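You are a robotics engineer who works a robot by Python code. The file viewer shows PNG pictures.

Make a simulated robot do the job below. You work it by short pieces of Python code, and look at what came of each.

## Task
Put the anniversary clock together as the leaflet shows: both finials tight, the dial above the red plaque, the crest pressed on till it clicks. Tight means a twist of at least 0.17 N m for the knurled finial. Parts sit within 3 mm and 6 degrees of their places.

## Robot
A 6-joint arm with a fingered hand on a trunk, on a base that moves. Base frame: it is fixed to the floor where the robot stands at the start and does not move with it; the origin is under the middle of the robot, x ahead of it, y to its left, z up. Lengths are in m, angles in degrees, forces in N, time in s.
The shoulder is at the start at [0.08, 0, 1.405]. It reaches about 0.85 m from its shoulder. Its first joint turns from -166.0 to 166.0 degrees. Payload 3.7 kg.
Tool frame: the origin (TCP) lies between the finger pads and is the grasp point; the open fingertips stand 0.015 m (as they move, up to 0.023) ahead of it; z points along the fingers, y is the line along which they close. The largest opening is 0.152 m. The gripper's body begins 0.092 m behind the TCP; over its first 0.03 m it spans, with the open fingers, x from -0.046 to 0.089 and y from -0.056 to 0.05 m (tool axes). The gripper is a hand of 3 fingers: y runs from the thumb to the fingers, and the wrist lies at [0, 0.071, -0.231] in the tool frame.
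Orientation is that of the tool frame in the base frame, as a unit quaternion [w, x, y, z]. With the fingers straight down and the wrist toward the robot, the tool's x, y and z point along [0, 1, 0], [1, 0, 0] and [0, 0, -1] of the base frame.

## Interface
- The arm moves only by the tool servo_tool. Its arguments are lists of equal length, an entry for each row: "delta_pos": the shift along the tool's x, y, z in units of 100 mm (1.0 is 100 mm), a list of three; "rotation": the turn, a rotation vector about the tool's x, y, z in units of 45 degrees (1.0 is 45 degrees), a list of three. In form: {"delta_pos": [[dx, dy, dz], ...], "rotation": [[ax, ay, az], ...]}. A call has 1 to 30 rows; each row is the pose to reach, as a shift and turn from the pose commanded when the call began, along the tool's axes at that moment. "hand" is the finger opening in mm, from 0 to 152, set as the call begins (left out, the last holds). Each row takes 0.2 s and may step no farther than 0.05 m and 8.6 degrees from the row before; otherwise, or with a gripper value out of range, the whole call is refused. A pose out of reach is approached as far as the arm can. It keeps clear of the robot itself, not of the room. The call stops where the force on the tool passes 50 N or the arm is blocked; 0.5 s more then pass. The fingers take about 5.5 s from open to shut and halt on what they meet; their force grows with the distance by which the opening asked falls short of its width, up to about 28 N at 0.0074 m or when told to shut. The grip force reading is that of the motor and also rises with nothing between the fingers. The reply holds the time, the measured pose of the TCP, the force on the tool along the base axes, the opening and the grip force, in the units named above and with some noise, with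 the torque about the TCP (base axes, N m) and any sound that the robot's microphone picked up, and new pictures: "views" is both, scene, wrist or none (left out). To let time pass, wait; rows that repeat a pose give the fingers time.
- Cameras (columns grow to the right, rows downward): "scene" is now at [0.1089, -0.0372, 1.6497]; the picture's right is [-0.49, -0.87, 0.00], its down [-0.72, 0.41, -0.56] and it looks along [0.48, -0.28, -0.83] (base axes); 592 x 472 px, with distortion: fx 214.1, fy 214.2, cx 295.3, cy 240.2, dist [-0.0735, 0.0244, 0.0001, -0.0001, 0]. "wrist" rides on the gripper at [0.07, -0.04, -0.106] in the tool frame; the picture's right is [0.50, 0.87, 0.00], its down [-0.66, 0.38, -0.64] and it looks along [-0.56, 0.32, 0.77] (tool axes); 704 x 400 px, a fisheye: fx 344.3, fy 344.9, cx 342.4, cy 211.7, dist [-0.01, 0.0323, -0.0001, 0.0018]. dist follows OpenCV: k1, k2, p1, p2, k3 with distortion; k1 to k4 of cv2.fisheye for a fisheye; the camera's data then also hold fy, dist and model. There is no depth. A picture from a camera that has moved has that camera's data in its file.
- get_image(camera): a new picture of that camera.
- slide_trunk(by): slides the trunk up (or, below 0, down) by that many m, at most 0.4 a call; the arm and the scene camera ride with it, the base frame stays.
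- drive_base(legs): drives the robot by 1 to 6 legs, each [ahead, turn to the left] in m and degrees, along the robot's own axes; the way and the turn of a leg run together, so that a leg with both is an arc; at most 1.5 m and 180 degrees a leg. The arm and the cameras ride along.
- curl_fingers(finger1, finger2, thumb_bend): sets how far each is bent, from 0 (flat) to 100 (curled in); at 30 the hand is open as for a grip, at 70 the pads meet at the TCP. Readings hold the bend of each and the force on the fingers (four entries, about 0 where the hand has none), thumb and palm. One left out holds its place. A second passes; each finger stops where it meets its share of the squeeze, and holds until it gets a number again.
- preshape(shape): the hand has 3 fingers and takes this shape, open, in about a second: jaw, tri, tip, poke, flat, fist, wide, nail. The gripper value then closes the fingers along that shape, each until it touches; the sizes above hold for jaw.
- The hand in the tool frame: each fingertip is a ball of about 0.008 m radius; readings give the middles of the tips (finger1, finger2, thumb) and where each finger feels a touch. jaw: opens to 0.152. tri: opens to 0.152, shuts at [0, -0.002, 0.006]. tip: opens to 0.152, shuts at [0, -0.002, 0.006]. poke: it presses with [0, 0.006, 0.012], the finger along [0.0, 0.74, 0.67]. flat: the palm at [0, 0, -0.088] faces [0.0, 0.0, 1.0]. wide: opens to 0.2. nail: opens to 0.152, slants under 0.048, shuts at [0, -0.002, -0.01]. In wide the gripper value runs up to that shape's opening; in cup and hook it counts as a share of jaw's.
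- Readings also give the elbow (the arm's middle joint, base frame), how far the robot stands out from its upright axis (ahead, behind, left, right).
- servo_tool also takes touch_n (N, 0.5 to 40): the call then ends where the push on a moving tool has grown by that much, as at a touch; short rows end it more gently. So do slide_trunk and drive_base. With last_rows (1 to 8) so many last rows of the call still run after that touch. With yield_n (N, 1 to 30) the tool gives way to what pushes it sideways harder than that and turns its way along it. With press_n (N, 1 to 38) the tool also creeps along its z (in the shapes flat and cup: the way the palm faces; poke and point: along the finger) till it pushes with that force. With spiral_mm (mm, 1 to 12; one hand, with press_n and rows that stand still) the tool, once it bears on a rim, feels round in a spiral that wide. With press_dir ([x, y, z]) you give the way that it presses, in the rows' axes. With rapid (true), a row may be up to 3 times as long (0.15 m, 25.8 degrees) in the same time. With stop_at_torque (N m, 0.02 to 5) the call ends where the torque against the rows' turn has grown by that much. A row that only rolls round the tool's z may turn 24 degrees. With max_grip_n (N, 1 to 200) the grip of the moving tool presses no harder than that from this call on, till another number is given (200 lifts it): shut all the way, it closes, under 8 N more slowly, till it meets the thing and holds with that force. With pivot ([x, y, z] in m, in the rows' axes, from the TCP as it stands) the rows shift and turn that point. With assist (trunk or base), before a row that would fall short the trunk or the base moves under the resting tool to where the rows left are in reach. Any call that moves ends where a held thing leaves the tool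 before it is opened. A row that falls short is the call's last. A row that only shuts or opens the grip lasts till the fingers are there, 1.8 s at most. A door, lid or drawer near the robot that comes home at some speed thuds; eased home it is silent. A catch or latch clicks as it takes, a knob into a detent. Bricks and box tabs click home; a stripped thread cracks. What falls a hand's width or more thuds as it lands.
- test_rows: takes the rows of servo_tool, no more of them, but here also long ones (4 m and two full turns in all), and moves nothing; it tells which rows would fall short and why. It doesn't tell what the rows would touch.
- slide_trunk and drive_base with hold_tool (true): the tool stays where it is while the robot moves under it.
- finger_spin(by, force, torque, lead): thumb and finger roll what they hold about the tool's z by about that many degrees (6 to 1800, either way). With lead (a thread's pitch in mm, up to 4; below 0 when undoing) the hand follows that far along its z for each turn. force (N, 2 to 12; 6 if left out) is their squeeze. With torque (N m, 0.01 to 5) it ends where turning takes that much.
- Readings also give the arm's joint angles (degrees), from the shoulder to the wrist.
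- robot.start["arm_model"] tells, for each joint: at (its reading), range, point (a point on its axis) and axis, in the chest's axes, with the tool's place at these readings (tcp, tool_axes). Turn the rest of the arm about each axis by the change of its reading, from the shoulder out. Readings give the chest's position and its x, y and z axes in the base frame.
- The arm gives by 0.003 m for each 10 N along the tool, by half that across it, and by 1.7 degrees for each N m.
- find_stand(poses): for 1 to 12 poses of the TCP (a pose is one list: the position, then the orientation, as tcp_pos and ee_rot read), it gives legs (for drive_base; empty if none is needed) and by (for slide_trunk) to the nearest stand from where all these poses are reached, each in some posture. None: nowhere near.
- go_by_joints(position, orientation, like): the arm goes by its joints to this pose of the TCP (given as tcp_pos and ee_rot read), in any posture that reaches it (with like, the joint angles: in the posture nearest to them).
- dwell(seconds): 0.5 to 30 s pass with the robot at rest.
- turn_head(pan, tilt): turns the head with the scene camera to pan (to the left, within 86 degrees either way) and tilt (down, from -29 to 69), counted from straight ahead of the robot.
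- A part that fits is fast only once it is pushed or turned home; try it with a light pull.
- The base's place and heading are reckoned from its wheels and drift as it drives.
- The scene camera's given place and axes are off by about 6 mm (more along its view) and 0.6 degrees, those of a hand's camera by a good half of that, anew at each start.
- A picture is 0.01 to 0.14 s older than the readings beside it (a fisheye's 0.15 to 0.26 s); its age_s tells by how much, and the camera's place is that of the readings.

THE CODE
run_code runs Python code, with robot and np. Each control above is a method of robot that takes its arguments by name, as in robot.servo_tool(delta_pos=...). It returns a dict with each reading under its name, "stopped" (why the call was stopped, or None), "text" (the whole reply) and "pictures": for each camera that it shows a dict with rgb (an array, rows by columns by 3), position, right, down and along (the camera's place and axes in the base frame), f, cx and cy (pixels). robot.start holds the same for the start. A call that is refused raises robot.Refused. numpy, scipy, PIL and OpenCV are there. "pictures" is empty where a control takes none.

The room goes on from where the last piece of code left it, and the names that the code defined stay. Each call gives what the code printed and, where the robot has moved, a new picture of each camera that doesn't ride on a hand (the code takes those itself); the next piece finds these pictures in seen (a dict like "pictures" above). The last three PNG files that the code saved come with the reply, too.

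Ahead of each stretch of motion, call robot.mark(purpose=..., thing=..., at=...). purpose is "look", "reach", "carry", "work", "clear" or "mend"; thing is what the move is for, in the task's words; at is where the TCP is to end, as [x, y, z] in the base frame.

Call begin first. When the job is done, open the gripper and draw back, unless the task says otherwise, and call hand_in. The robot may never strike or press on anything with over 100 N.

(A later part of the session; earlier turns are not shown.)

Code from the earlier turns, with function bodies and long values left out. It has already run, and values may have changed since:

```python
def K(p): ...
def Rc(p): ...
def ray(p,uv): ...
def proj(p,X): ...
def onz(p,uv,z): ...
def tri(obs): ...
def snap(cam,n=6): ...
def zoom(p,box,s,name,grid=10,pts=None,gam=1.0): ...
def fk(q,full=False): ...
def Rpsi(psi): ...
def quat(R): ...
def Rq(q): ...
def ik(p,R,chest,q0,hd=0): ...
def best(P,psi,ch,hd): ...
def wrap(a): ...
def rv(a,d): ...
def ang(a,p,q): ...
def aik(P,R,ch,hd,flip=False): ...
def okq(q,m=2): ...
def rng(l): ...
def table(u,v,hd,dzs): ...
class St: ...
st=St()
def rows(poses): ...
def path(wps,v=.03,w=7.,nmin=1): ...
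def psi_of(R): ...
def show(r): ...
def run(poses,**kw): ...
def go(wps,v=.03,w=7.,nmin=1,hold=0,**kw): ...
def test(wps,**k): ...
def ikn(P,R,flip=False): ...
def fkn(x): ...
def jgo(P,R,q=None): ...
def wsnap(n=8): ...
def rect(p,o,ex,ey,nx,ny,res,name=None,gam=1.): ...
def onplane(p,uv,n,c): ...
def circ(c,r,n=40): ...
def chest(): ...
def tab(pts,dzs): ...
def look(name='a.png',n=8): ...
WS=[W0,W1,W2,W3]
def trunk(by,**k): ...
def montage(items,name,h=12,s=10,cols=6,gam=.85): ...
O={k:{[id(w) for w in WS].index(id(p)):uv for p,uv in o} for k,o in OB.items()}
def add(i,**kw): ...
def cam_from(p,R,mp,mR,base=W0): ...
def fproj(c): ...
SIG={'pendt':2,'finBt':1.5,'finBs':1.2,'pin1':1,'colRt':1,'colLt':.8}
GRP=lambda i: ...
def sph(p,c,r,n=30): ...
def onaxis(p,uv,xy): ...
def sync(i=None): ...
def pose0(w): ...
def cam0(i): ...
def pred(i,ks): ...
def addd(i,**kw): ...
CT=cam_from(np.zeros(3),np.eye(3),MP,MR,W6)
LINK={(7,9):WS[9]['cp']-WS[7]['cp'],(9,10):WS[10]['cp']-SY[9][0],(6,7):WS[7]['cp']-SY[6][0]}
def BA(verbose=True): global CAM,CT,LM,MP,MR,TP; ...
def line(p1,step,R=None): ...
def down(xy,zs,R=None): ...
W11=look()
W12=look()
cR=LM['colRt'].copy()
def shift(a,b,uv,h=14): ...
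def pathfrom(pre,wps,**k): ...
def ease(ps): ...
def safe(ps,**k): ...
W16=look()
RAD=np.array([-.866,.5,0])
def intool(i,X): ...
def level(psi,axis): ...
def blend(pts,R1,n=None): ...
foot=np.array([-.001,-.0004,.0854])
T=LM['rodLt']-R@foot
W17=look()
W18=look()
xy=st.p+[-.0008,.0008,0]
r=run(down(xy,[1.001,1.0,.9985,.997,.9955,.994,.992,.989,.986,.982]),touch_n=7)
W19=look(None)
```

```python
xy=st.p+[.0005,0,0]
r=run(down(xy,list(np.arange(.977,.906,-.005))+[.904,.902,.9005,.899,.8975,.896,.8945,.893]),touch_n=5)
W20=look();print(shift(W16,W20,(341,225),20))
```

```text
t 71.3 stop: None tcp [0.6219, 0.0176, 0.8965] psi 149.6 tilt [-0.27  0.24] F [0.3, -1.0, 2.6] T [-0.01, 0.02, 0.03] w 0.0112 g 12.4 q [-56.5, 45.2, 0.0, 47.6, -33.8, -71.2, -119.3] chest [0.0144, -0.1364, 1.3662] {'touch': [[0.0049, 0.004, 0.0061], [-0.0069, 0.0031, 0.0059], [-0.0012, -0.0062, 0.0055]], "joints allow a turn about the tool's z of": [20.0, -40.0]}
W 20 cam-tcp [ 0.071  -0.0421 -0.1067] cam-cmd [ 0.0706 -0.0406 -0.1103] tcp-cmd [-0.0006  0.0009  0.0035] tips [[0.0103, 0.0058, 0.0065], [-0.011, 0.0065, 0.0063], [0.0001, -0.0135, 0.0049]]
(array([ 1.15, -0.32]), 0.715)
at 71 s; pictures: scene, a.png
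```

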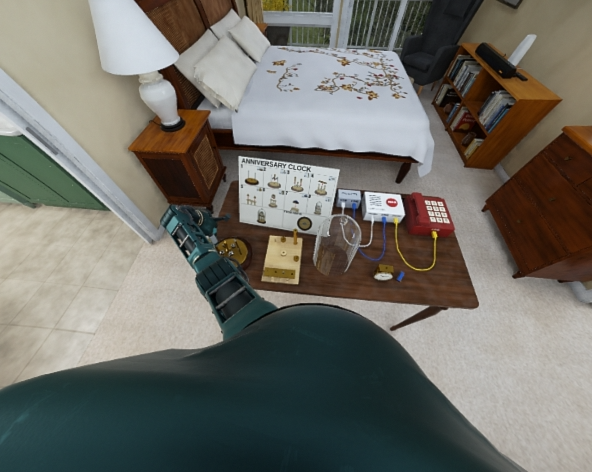

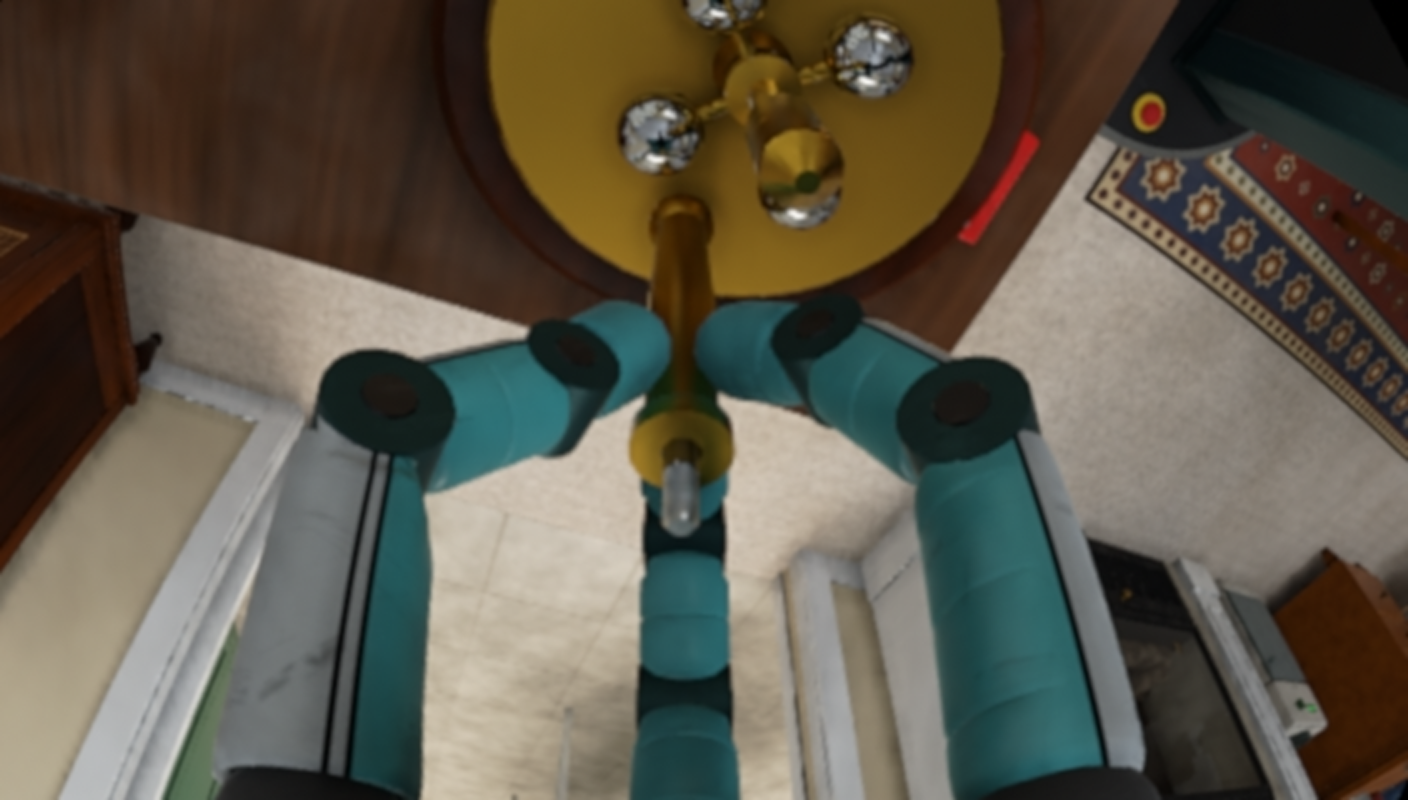

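```python
st.p=st.p+[0,0,.002]
robot.mark(purpose='clear',thing='column',at=[.622,.017,.96])
r=run([(st.p,st.R)],hand=33)
W21=look(None)
robot.mark(purpose='reach',thing='column',at=[cR[0],cR[1],.874])
cR=LM['colRt'].copy();p=st.p.copy()
r=safe(ease(path([([p[0],p[1],.93],150),([p[0],p[1]-.003,.958],150),([.607,-.12,.975],150),([cR[0]+.002,cR[1]+.015,.947],150),([cR[0],cR[1],.918],150)])))
W22=look();LINK[(21,22)]=W22['cp']-W21['cp']
zoom(W22,(220,0,500,220),5,'b.png')
montage(pred(21,'rodLt')+pred(22,'rodRt rodRb rodLt trayBL trayFL trayBR phole leafBL pin1 finAs finBs'),'c.png')
```

```text
t 73.5 stop: None tcp [0.6222, 0.0177, 0.8966] psi 149.7 tilt [-0.23  0.4 ] F [0.7, -0.1, -0.6] T [0.02, -0.02, 0.0] w 0.0327 g 0.1 q [-56.5, 45.3, 0.0, 47.7, -33.7, -71.4, -119.4] chest [0.0149, -0.135, 1.3653] {'mean force': [-0.13, -0.28, 0.3], "joints allow a turn about the tool's z of": [20.0, -40.0]}
W 21 cam-tcp [ 0.0708 -0.0419 -0.107 ] cam-cmd [ 0.0704 -0.0409 -0.1085] tcp-cmd [-0.0003  0.001   0.0016] tips [[0.0212, 0.0119, 0.0059], [-0.0214, 0.0119, 0.0059], [-0.0001, -0.0237, 0.0053]]
t 77.1 stop: None tcp [0.5859, -0.3139, 0.9187] psi 150.1 tilt [-0.21  0.14] F [0.1, 0.0, -0.1] T [-0.04, 0.01, 0.02] w 0.0329 g 0.0 q [-18.0, 29.2, 0.0, 82.4, -11.3, -73.4, -163.6] chest [0.0148, -0.1351, 1.3653] {"joints allow a turn about the tool's z of": [110.0, 0.0]}
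W 22 cam-tcp [ 0.0716 -0.0409 -0.1053] cam-cmd [ 0.0718 -0.0411 -0.1058] tcp-cmd [-0.0005 -0.0001  0.0007] tips [[0.0212, 0.0119, 0.0059], [-0.0214, 0.0119, 0.0059], [-0.0001, -0.0237, 0.0053]]
at 77 s; pictures: scene, a.png, b.png, c.png
```

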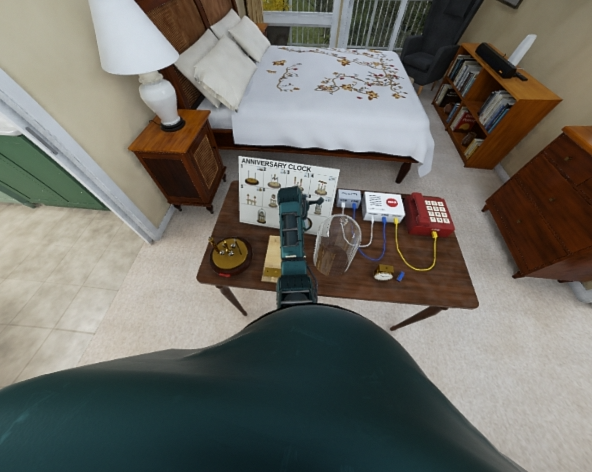

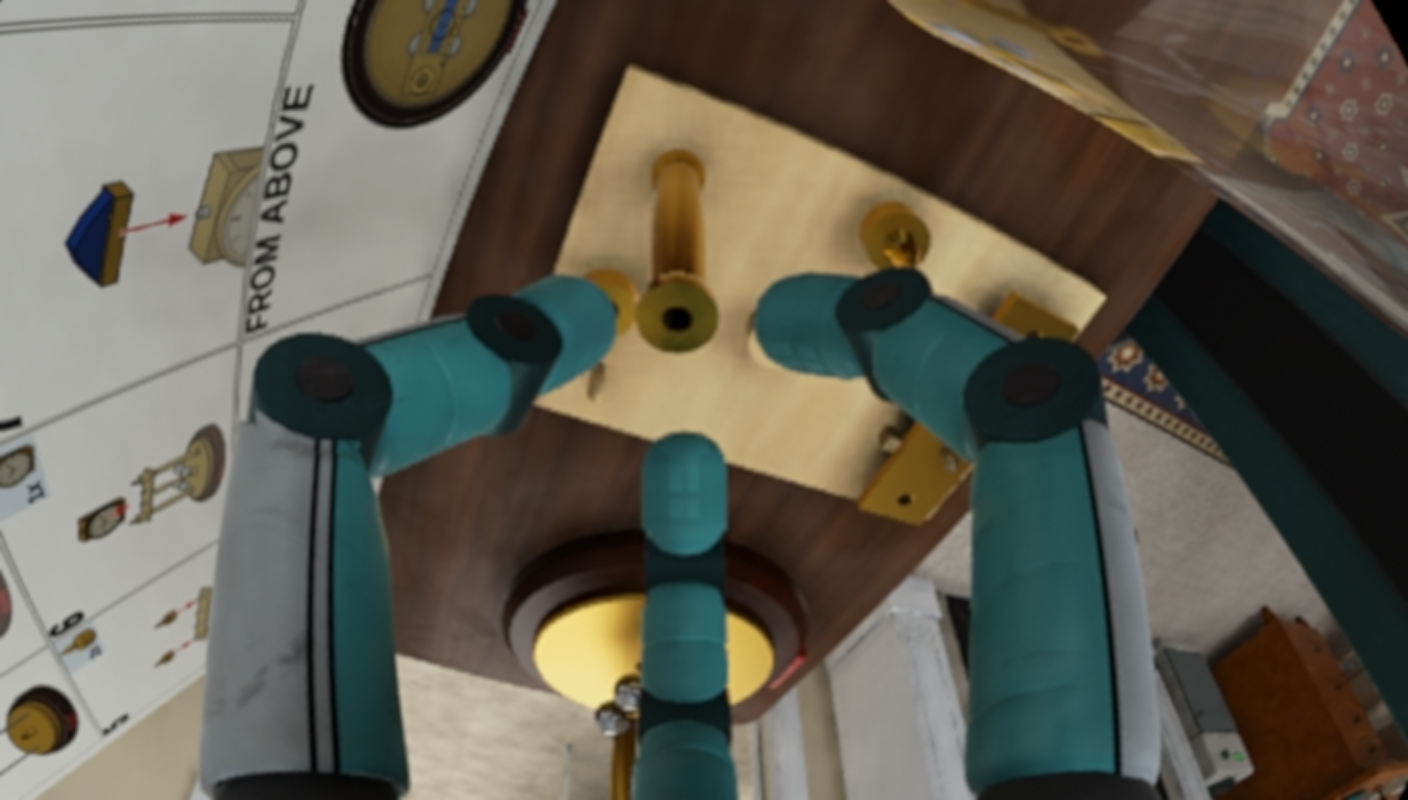

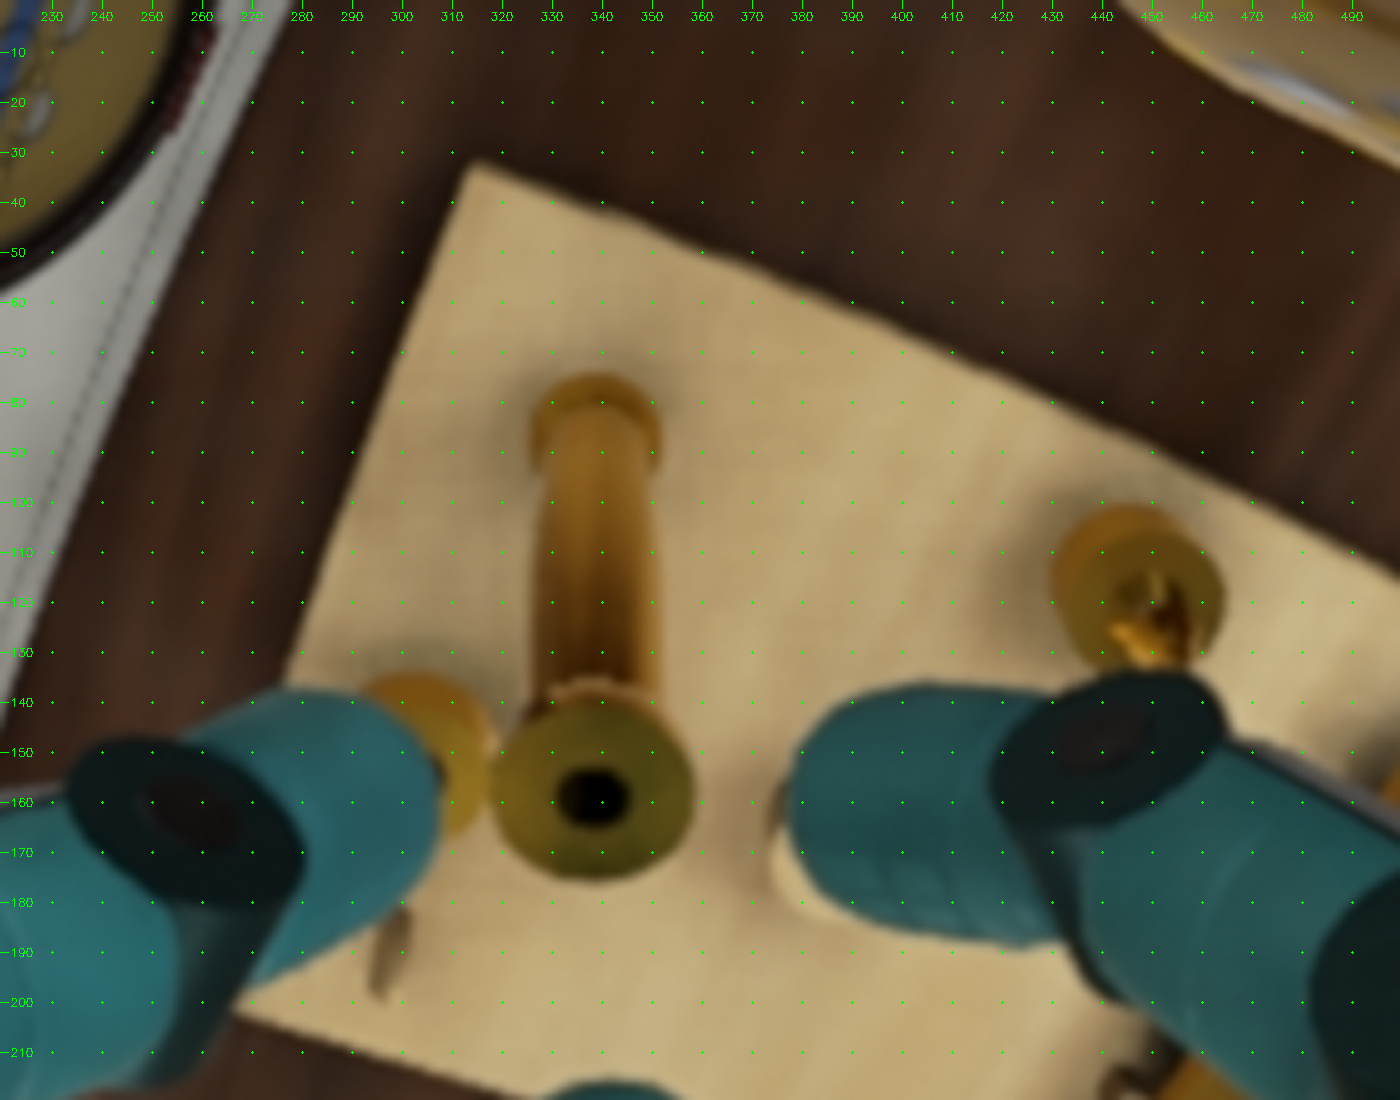

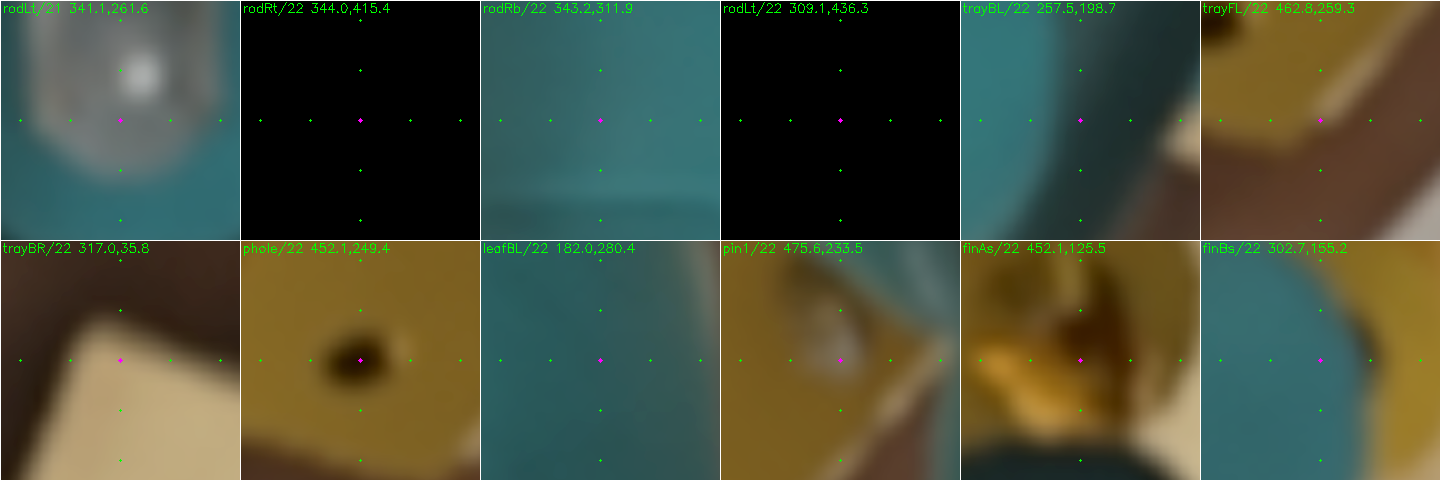

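```python
addd(22,trayBR=(-2.8,-4.6),phole=(0,0),pin1=(-.5,-.5));add(22,colRt=(338.3,159),finAs=(449,120.6));add(13,finAs=(514,15.5),trayFR=(612,66.5),pholeR=(580.3,79));add(22,trayFR=(553.5,149));add(15,trayFR=(648,87),pholeR=(617,103));SIG.update(colRt=.5,trayFR=.7,pholeR=.6,finAs=.7)
BA('colRt colLt finAs finBs pholeR phole trayFR trayBR trayBL')
sync(22);p22=st.p.copy();G0=np.array([-.0008,.0002,0])
T=LM['colRt']-Rpsi(150)@G0;T[2]=.8735;print(T)
assert np.linalg.norm(T[:2]-st.p[:2])<.004
r=go([(T,150)],v=.015)
r=run([(st.p,st.R)]*2,hand=0,max_grip_n=12)
W23=look(None);print(r['finger forces']);LINK[(22,23)]=W23['cp']-p22
zoom(W23,(280,30,400,250),5,'a.png')
montage(pred(23,'trayBL trayFR trayBR phole pholeR pin1'),'c.png')
```

```text
rms px 0.27 mount [ 0.0699 -0.0404 -0.1054] sd mm [0.5 0.4 2. ] rot [-0.03 -0.23  0.11]
bad [('rodRb', 9, array([ 1.3, -0.3]))]
 v 17 [0.6222 0.0159 1.0036] dp [ 0.3 -0.2 -0.1] dr [ 0.03 -0.04  0.  ] tilt [-0.29  0.37] psi 149.68 p-cmd [-0.3 -0.4  0.2]
 v 18 [0.6228 0.0159 1.0009] dp [-0.6 -0.3  0. ] dr [-0.02  0.04 -0.01] tilt [-0.45  0.33] psi 149.72 p-cmd [-1.7 -0.7 -0.4]
 v 22 [ 0.5853 -0.314   0.9181] dp [-0.2  0.5 -0.4] dr [ 0.07 -0.08  0.07] tilt [-0.06  0.16] psi 150.10 p-cmd [-1.1 -0.2  0.1]
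  colLt [ 0.6199 -0.2305  0.8882] [0.5 0.5 2.1]
  colRt [ 0.5866 -0.3135  0.8884] [0.6 0.5 2.1]
  finBs [ 0.6141 -0.2652  0.8023] [0.5 0.5 2.2]
  phole [ 0.4793 -0.1652  0.8047] [0.4 0.5 2.1]
  trayBR [ 0.6035 -0.3536  0.7875] [0.6 0.6 2.2]
  trayBL [ 0.659  -0.214   0.7886] [0.5 0.5 2.2]
  finAs [ 0.5074 -0.2949  0.8015] [0.5 0.5 2.2]
  trayFR [ 0.3989 -0.2706  0.7887] [2.1 0.8 2.9]
  pholeR [ 0.4451 -0.2593  0.8083] [4.2 1.3 4.9]
[ 0.5863 -0.3143  0.8735]
t 78.3 stop: None tcp [0.5854, -0.3135, 0.872] psi 150.1 tilt [-0.31  0.08] F [0.0, 0.4, 0.4] T [0.02, 0.01, 0.01] w 0.0329 g 0.0 q [-18.1, 28.0, 0.0, 74.6, -12.1, -64.6, -161.5] chest [0.0149, -0.1352, 1.3653] {"joints allow a turn about the tool's z of": [90.0, 0.0]}
t 79.9 stop: None tcp [0.5854, -0.3134, 0.8718] psi 150.1 tilt [-0.31  0.08] F [-0.3, -0.1, 0.2] T [-0.02, -0.02, 0.01] w 0.0093 g 11.7 q [-18.2, 28.0, 0.0, 74.6, -12.1, -64.6, -161.5] chest [0.015, -0.1352, 1.3653] {'mean force': [0.04, 0.06, 0.11], 'touch': [[0.0051, 0.0048, 0.0048], [-0.0068, 0.003, 0.0063], [-0.0023, -0.0075, 0.0065]], "joints allow a turn about the tool's z of": [90.0, 0.0]}
W 23 cam-tcp [ 0.0702 -0.0412 -0.107 ] cam-cmd [ 0.0697 -0.0407 -0.1052] tcp-cmd [-0.0009  0.0009 -0.0017] tips [[0.011, 0.0062, 0.0058], [-0.011, 0.0068, 0.0057], [0.0001, -0.0123, 0.0066]]
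[10.5, 12.2, 0.0, 0.1, 10.4, 0.0]
at 80 s; pictures: scene, a.png, c.png
```

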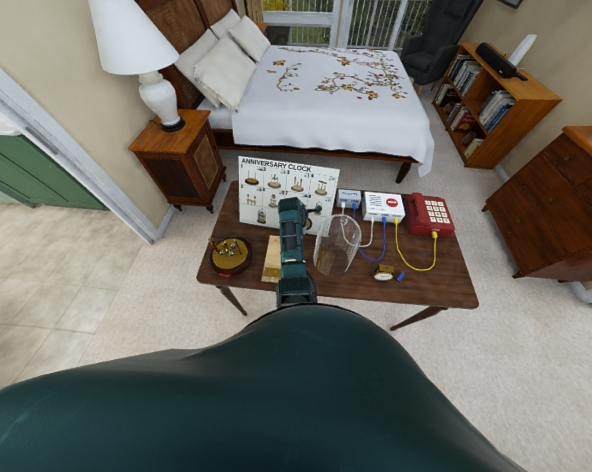

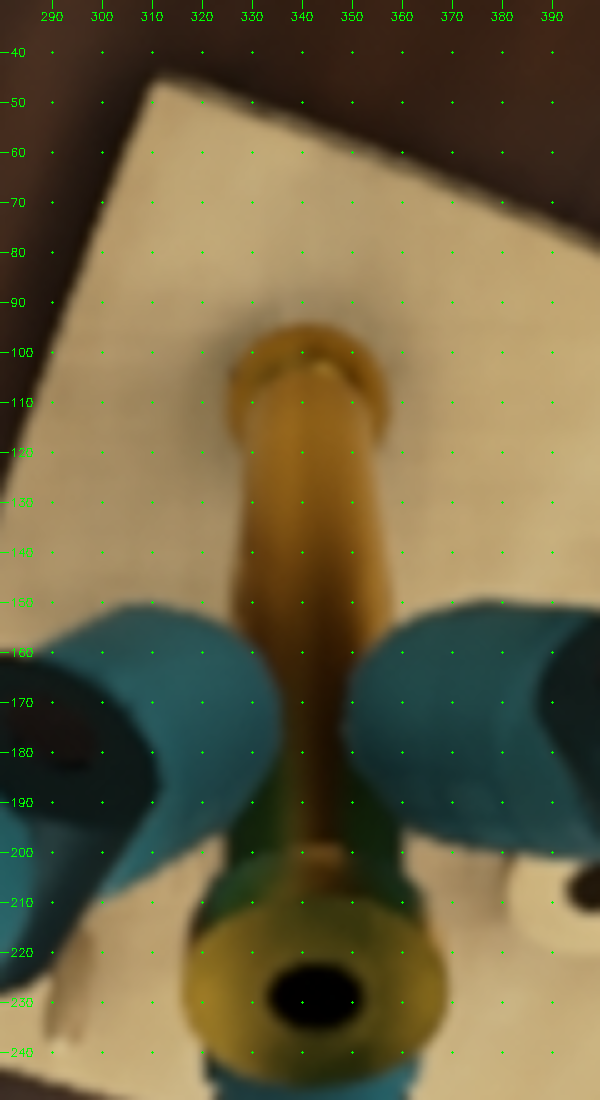

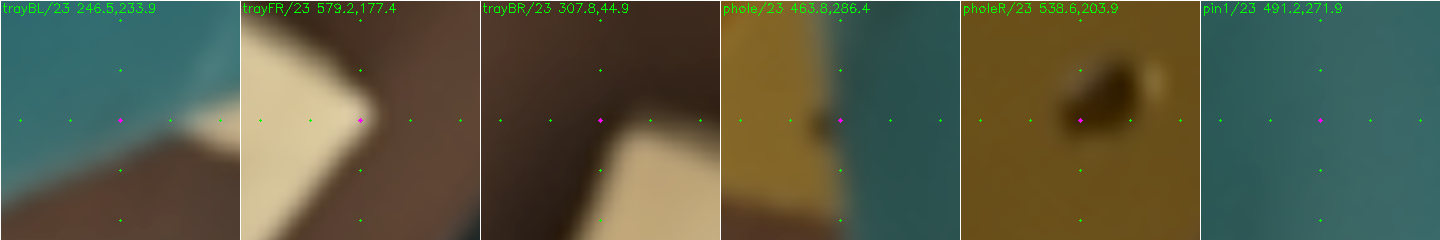

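```python
addd(23,trayFR=(2.2,-.8),trayBR=(2,.3),pholeR=(2.6,-2))
rR=LM['rodRt'].copy();robot.mark(purpose='carry',thing='column',at=[rR[0],rR[1],.896])
p=st.p.copy()
ps=pathfrom(down(p,[.877,.884,.894,.908]),[([p[0],p[1]+.002,.94],150),([p[0],p[1]+.05,1.01],153),([.584,-.15,1.05],160),([rR[0],rR[1],1.049],165)],v=.03)
r=safe(ease(ps));W24=look();LINK[(23,24)]=W24['cp']-W23['cp']
montage([('23',W23,(341,100)),('24',W24,(341,100))],'b.png',h=25,s=14,cols=2,gam=.7)
montage(pred(24,'rodRt rodRb rodLt pb1 pb4')+[('top',W24,(342.5,229))],'c.png')
```

```text
t 84.0 stop: None tcp [0.5845, -0.074, 1.0482] psi 165.0 tilt [-0.14  0.18] F [-0.3, 0.4, -1.9] T [0.03, 0.03, -0.03] w 0.0102 g 11.9 q [-46.5, 38.3, 0.0, 96.7, -19.1, -98.7, -158.7] chest [0.0151, -0.1348, 1.3653] {'touch': [[0.0054, 0.0047, 0.0054], [-0.0068, 0.0045, 0.0057], [-0.0016, -0.0065, 0.0064]], "joints allow a turn about the tool's z of": [50.0, -10.0]}
W 24 cam-tcp [ 0.0706 -0.0408 -0.1057] cam-cmd [ 0.0694 -0.0422 -0.1046] tcp-cmd [ 0.0013  0.0011 -0.0008] tips [[0.011, 0.0062, 0.0058], [-0.0112, 0.0056, 0.0062], [0.0001, -0.0123, 0.0066]]
at 84 s; pictures: scene, a.png, b.png, c.png
```

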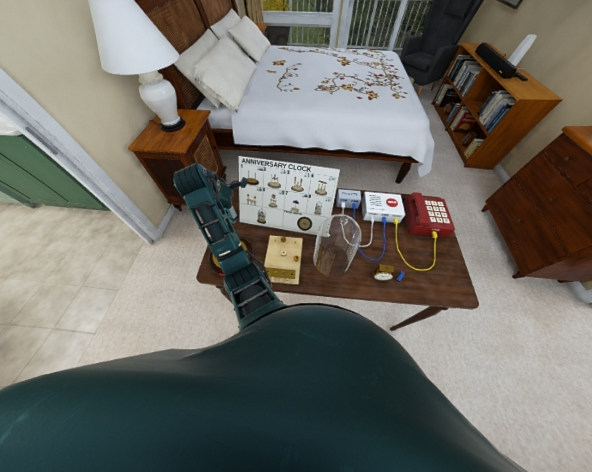

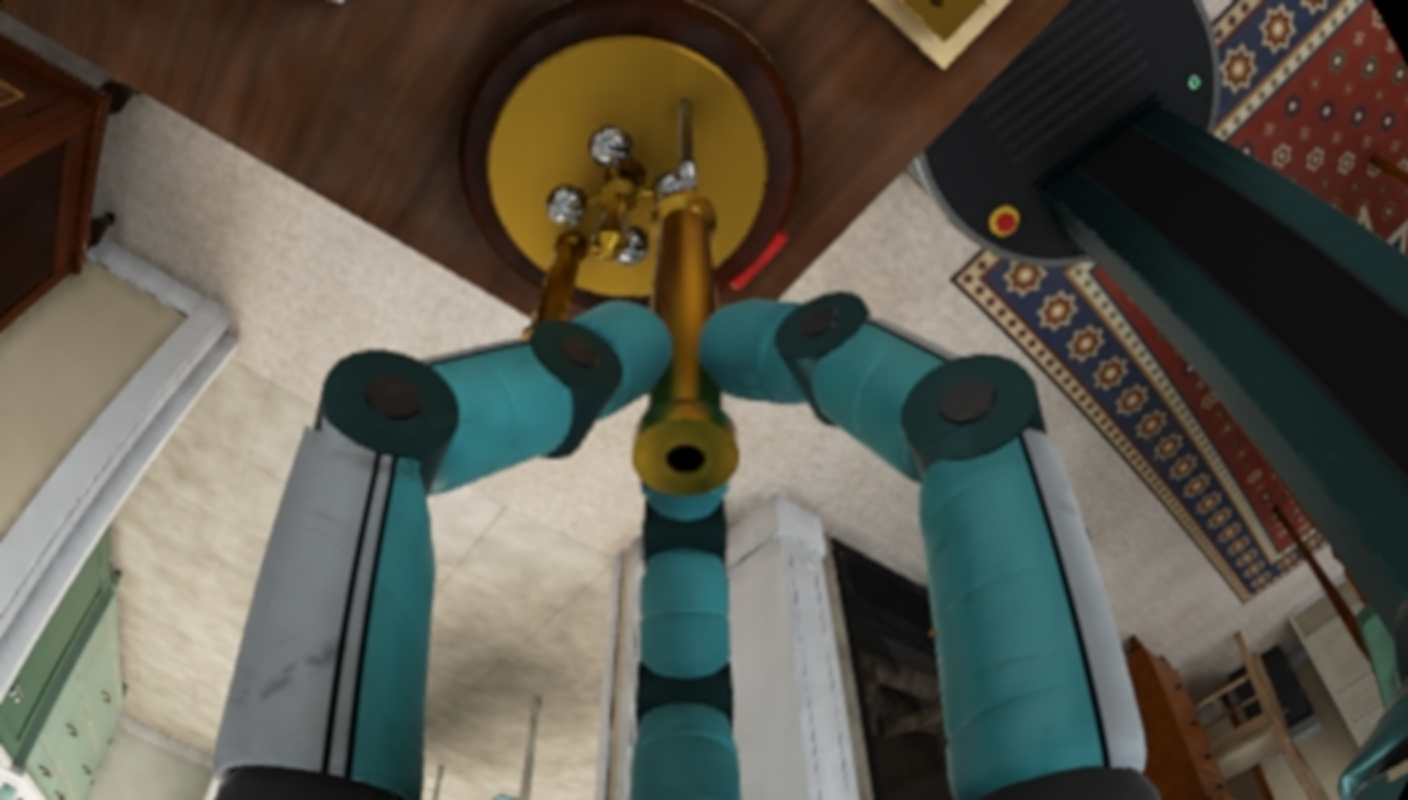

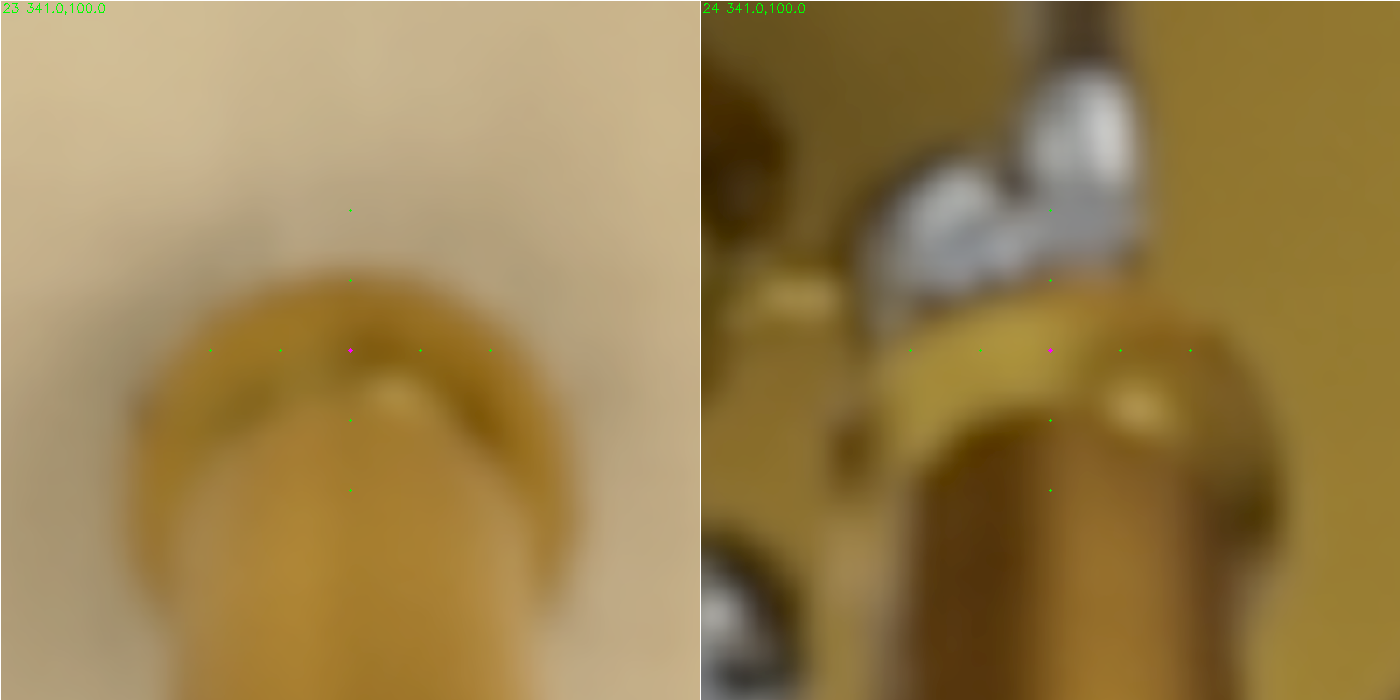

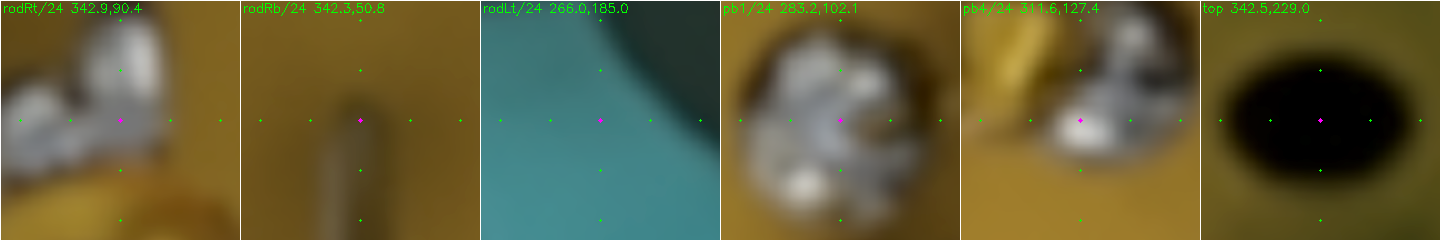

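```python
addd(24,rodRt=(.2,.7),rodRb=(-.3,.2),pb1=(-.1,.3));add(24,pb4=(314.3,122.5),pb2=(305,72.5),trayFL=(472,35.5))
add(21,rodLt=(341.6,262.5),pb1=(330,67),pb3=(436,28.5))
montage([('%s/%d'%(k,i),WS[i],O[k][i]) for k,i in[('pb4',24),('pb2',24),('trayFL',24),('pb1',21),('pb3',21)]]+[('foot21',W21,(341,105))],'a.png',h=24,s=8,cols=3)
BA('rodLt rodRt pb1 pb2 pb3 pb4 pholeR phole')
c=LM['colRt'];f=intool(23,[c[0],c[1],c[2]-.1]);print('foot stand',f,'edge pred',proj(CT,f-.0095*RAD),'top pred',proj(CT,intool(23,c)))
f21=intool(21,LM['rodLb']);print('21',f21,proj(CT,f21-.0095*RAD))
foot=onz(CT,(342,94.8),f[2])+.0095*RAD;top=onz(CT,(342.3,229),f[2]-.1);print(foot,top,np.degrees((foot-top)/.1))
print('rod top in tool',intool(24,LM['rodRt']),intool(24,LM['rodRb']))
```

```text
rms px 0.28 mount [ 0.0699 -0.0405 -0.1055] sd mm [0.4 0.4 2. ] rot [-0.05 -0.25  0.14]
bad [('rodRb', 9, array([ 1.3, -0.3]))]
 v 22 [ 0.5854 -0.3138  0.918 ] dp [-0.1  0.7 -0.5] dr [ 0.03 -0.02  0.11] tilt [-0.12  0.12] psi 150.14 p-cmd [-1.  0.  0.]
 v 23 [ 0.5865 -0.3137  0.8731] dp [ 1.  -0.3  0.5] dr [ 0.02 -0.06 -0.08] tilt [-0.16  0.12] psi 149.95 p-cmd [ 0.2  0.6 -0.4]
 v 24 [ 0.584  -0.0744  1.0482] dp [-0.1 -0.2 -0.1] dr [ 0.04 -0.04  0.05] tilt [-0.08  0.22] psi 165.13 p-cmd [ 0.8  0.7 -0.8]
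  rodLt [0.6224 0.0169 0.9302] [0.4 0.4 2. ]
  rodRt [ 0.5831 -0.075   0.9302] [0.4 0.4 2. ]
  phole [ 0.4791 -0.1653  0.8046] [0.4 0.4 2.1]
  pb1 [ 0.6271 -0.0192  0.843 ] [0.4 0.6 2.6]
  pb2 [ 0.613  -0.051   0.8348] [ 0.5  3.  10.7]
  pb3 [ 0.5789 -0.0397  0.8441] [0.6 0.7 3. ]
  pb4 [ 0.5926 -0.0042  0.8414] [0.5 0.8 3.1]
  pholeR [ 0.4418 -0.2585  0.805 ] [1.3 0.8 2.5]
foot stand [-0.0003 -0.0003  0.0846] edge pred [340.8062  96.2292] top pred [341.2406 225.0578]
21 [-0.     -0.0006  0.085 ] [340.497   95.3636]
[ 0.0008 -0.0001  0.0846] [-0.0018  0.0013 -0.0154] [ 1.4873 -0.841  57.2958]
rod top in tool [0.0012 0.0004 0.1179] [0.0018 0.0001 0.236 ]
at 84 s; pictures: a.png
```

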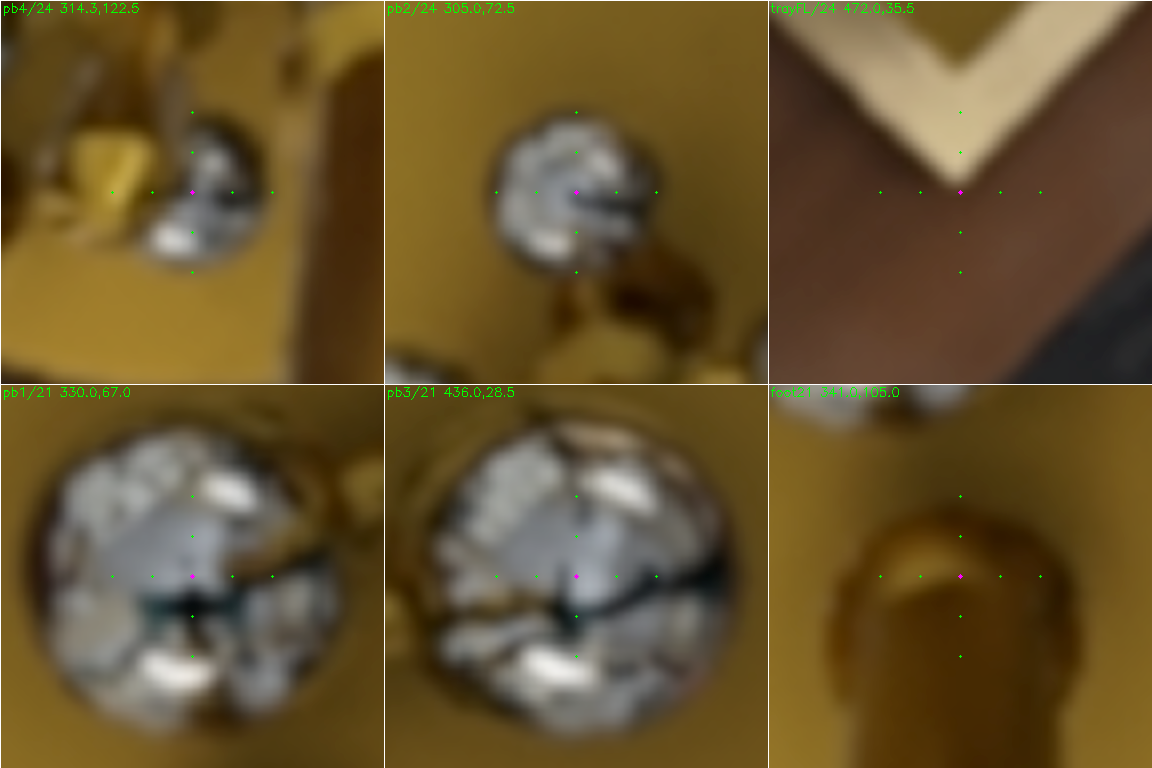

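```python
foot=np.array([.0009,-.0002,.0842]);top=np.array([-.0015,.0011,-.0158]);R=level(165,foot-top);foot=foot-.0006*RAD
sync(24);T=LM['rodRt']-R@foot;print(T)
dz=[.029,.024,.019,.014,.009,.005,.001,-.002,-.005,-.008,-.010,-.0115,-.013,-.0145,-.016,-.018,-.021,-.025,-.03]
r=run(blend([T+[0,0,d] for d in dz],R,3),touch_n=5)
W25=look();print(shift(W24,W25,(342,229),20))
montage([('24',W24,(341,90)),('25',W25,(341,90))],'b.png',h=40,s=6,cols=2,gam=.7)
```

```text
[ 0.5835 -0.0757  1.0144]
t 87.8 stop: stopped in row 17: the force on the tool changed by as much as was asked; the commanded pose now lies on the row's line, as far along as the tool got tcp [0.5827, -0.0754, 1.0027] psi 165.1 tilt [-0.52  1.05] F [-0.6, 0.5, 0.8] T [-0.02, -0.02, 0.0] w 0.0101 g 12.0 q [-45.9, 34.0, 0.0, 93.5, -17.7, -91.7, -156.2] chest [0.0147, -0.1351, 1.3652] {'touch': [[0.0058, 0.0049, 0.0059], [-0.0065, 0.0049, 0.0059], [-0.0012, -0.0073, 0.0062]], "joints allow a turn about the tool's z of": [60.0, -10.0], 'stopped in row 17': "the force on the tool changed by as much as was asked; the commanded pose now lies on the row's line, as far along as the tool got"}
W 25 cam-tcp [ 0.0713 -0.0421 -0.1045] cam-cmd [ 0.0713 -0.0421 -0.1045] tcp-cmd [0. 0. 0.] tips [[0.011, 0.0062, 0.0058], [-0.0112, 0.0056, 0.0062], [0.0005, -0.0129, 0.0061]]
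(array([-0.16, -0.6 ]), 0.979)
at 88 s; pictures: scene, a.png, b.png
```

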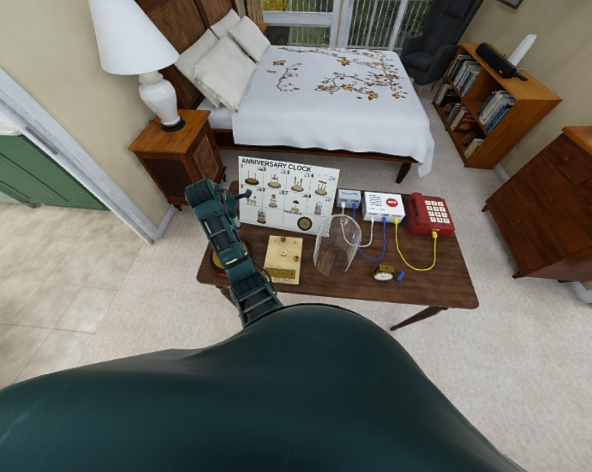

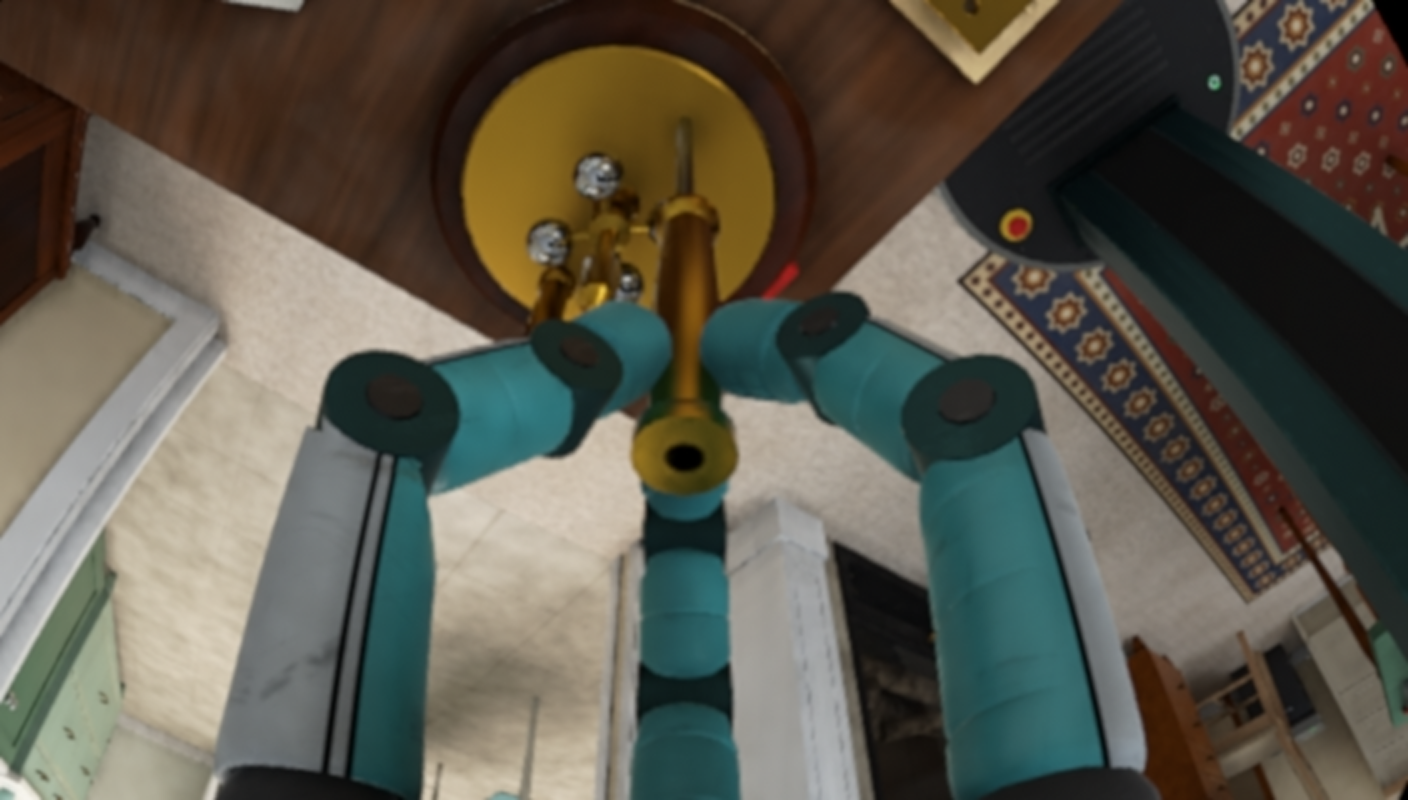

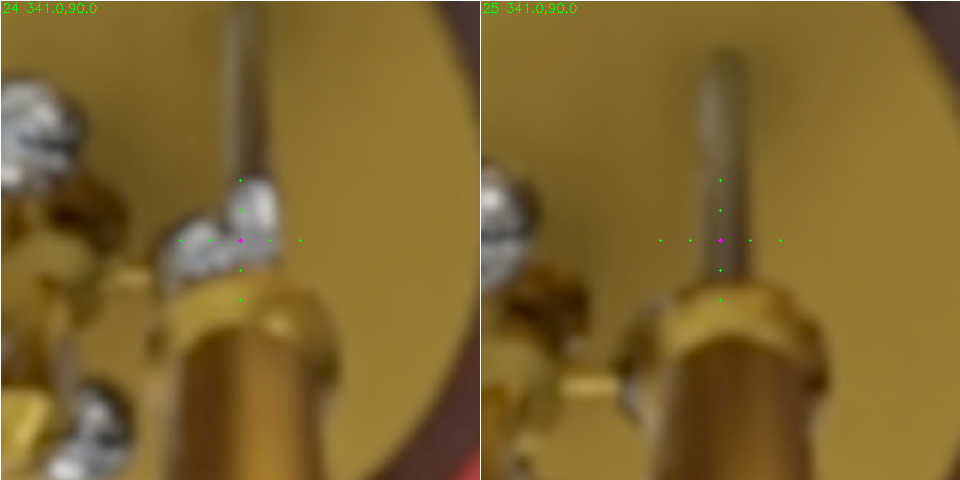

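```python
st.p=np.array([T[0],T[1],1.0022]);st.R=R
xy=st.p+R@np.array([0,-.001,0])
r=run(down(xy,[1.0025,1.002,1.001,1.0,.999,.998,.9965,.995,.993,.990,.986,.982]),touch_n=8)
W26=look(None);print(shift(W24,W26,(342,229),20))
montage([('24',W24,(341,90)),('25',W25,(341,90)),('26',W26,(341,90))],'b.png',h=40,s=6,cols=3,gam=.7)
```

```text
t 90.7 stop: None tcp [0.585, -0.0766, 0.9801] psi 165.1 tilt [-0.52  1.05] F [0.2, 0.5, -0.9] T [-0.02, -0.01, -0.01] w 0.0102 g 11.9 q [-45.8, 32.4, 0.0, 91.4, -17.6, -88.1, -155.2] chest [0.0151, -0.135, 1.3653] {'touch': [[0.0056, 0.0042, 0.0056], [-0.0058, 0.0041, 0.0065], [-0.001, -0.0075, 0.0063]], "joints allow a turn about the tool's z of": [70.0, -10.0]}
W 26 cam-tcp [ 0.07   -0.0398 -0.1064] cam-cmd [ 0.0695 -0.0405 -0.1051] tcp-cmd [ 0.0005 -0.0006 -0.0019] tips [[0.011, 0.0062, 0.0058], [-0.0112, 0.0056, 0.0062], [0.0005, -0.0129, 0.0061]]
(array([ 0.15, -1.88]), 0.99)
at 91 s; pictures: scene, b.png
```

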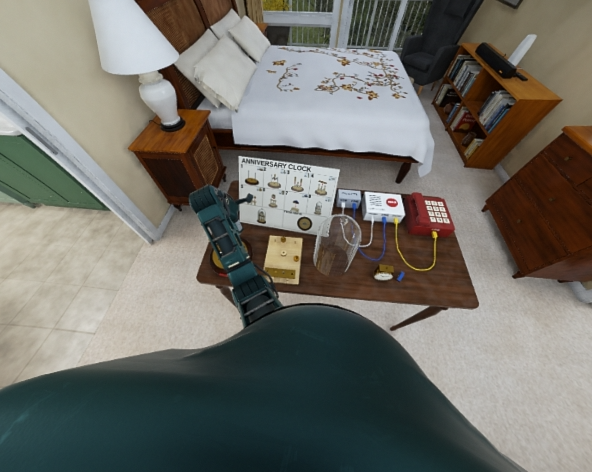

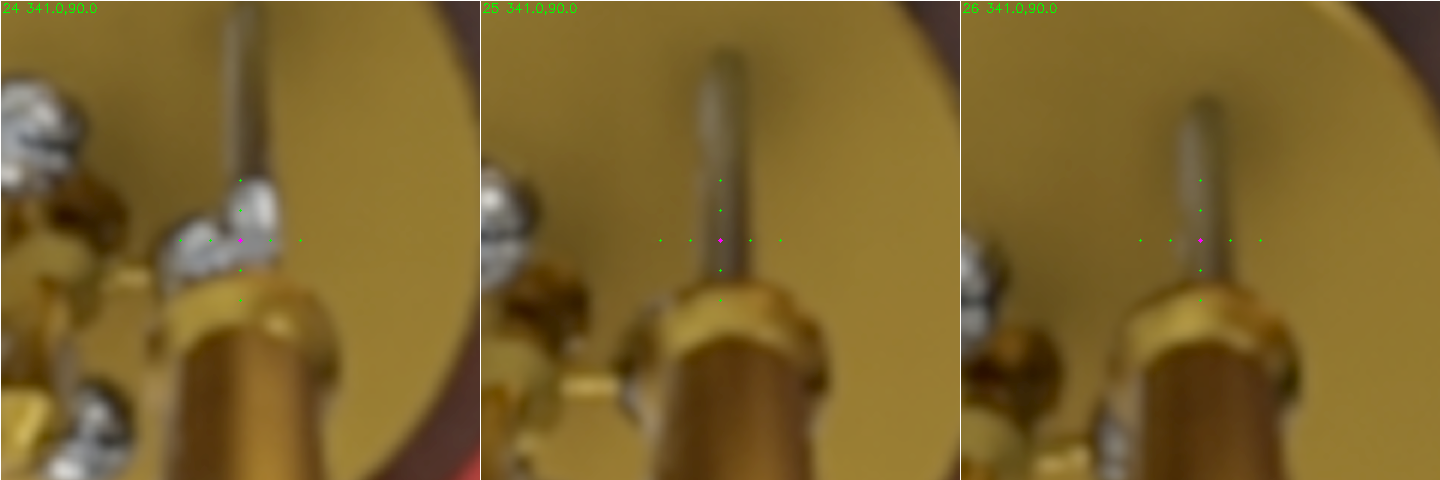

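```python
R=level(165,[.0006,-.0003,.1]);xy1=LM['rodRt']-R@np.array([-.0007,.0005,0]);xy0=st.p.copy();print(xy0,xy1)
zs=list(np.arange(.977,.903,-.005))+[.9035,.901,.899,.8975,.896,.8945,.893,.8915]
pts=[np.r_[(xy0+(xy1-xy0)*min((i+1)/8,1))[:2],z] for i,z in enumerate(zs)]
r=run(blend(pts,R,8),touch_n=4.5)
W27=look()
```

```text
[ 0.5845 -0.076   0.982 ] [ 0.5834 -0.0758  0.9302]
t 95.6 stop: stopped in row 22: the force on the tool changed by as much as was asked; the commanded pose now lies on the row's line, as far along as the tool got tcp [0.5833, -0.0763, 0.8957] psi 165.1 tilt [ 0.23 -0.11] F [0.8, 2.4, 1.0] T [0.0, -0.02, 0.01] w 0.0102 g 11.9 q [-46.4, 27.2, 0.0, 80.9, -19.9, -73.1, -150.0] chest [0.015, -0.1345, 1.3653] {'touch': [[0.0044, 0.0053, 0.0062], [-0.0072, 0.0041, 0.0058], [-0.0014, -0.0059, 0.0059]], "joints allow a turn about the tool's z of": [100.0, -20.0], 'stopped in row 22': "the force on the tool changed by as much as was asked; the commanded pose now lies on the row's line, as far along as the tool got"}
W 27 cam-tcp [ 0.0722 -0.0409 -0.105 ] cam-cmd [ 0.0722 -0.0409 -0.105 ] tcp-cmd [0. 0. 0.] tips [[0.011, 0.0062, 0.0058], [-0.0105, 0.0073, 0.006], [-0.0001, -0.012, 0.0062]]
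at 96 s; pictures: scene, a.png
```

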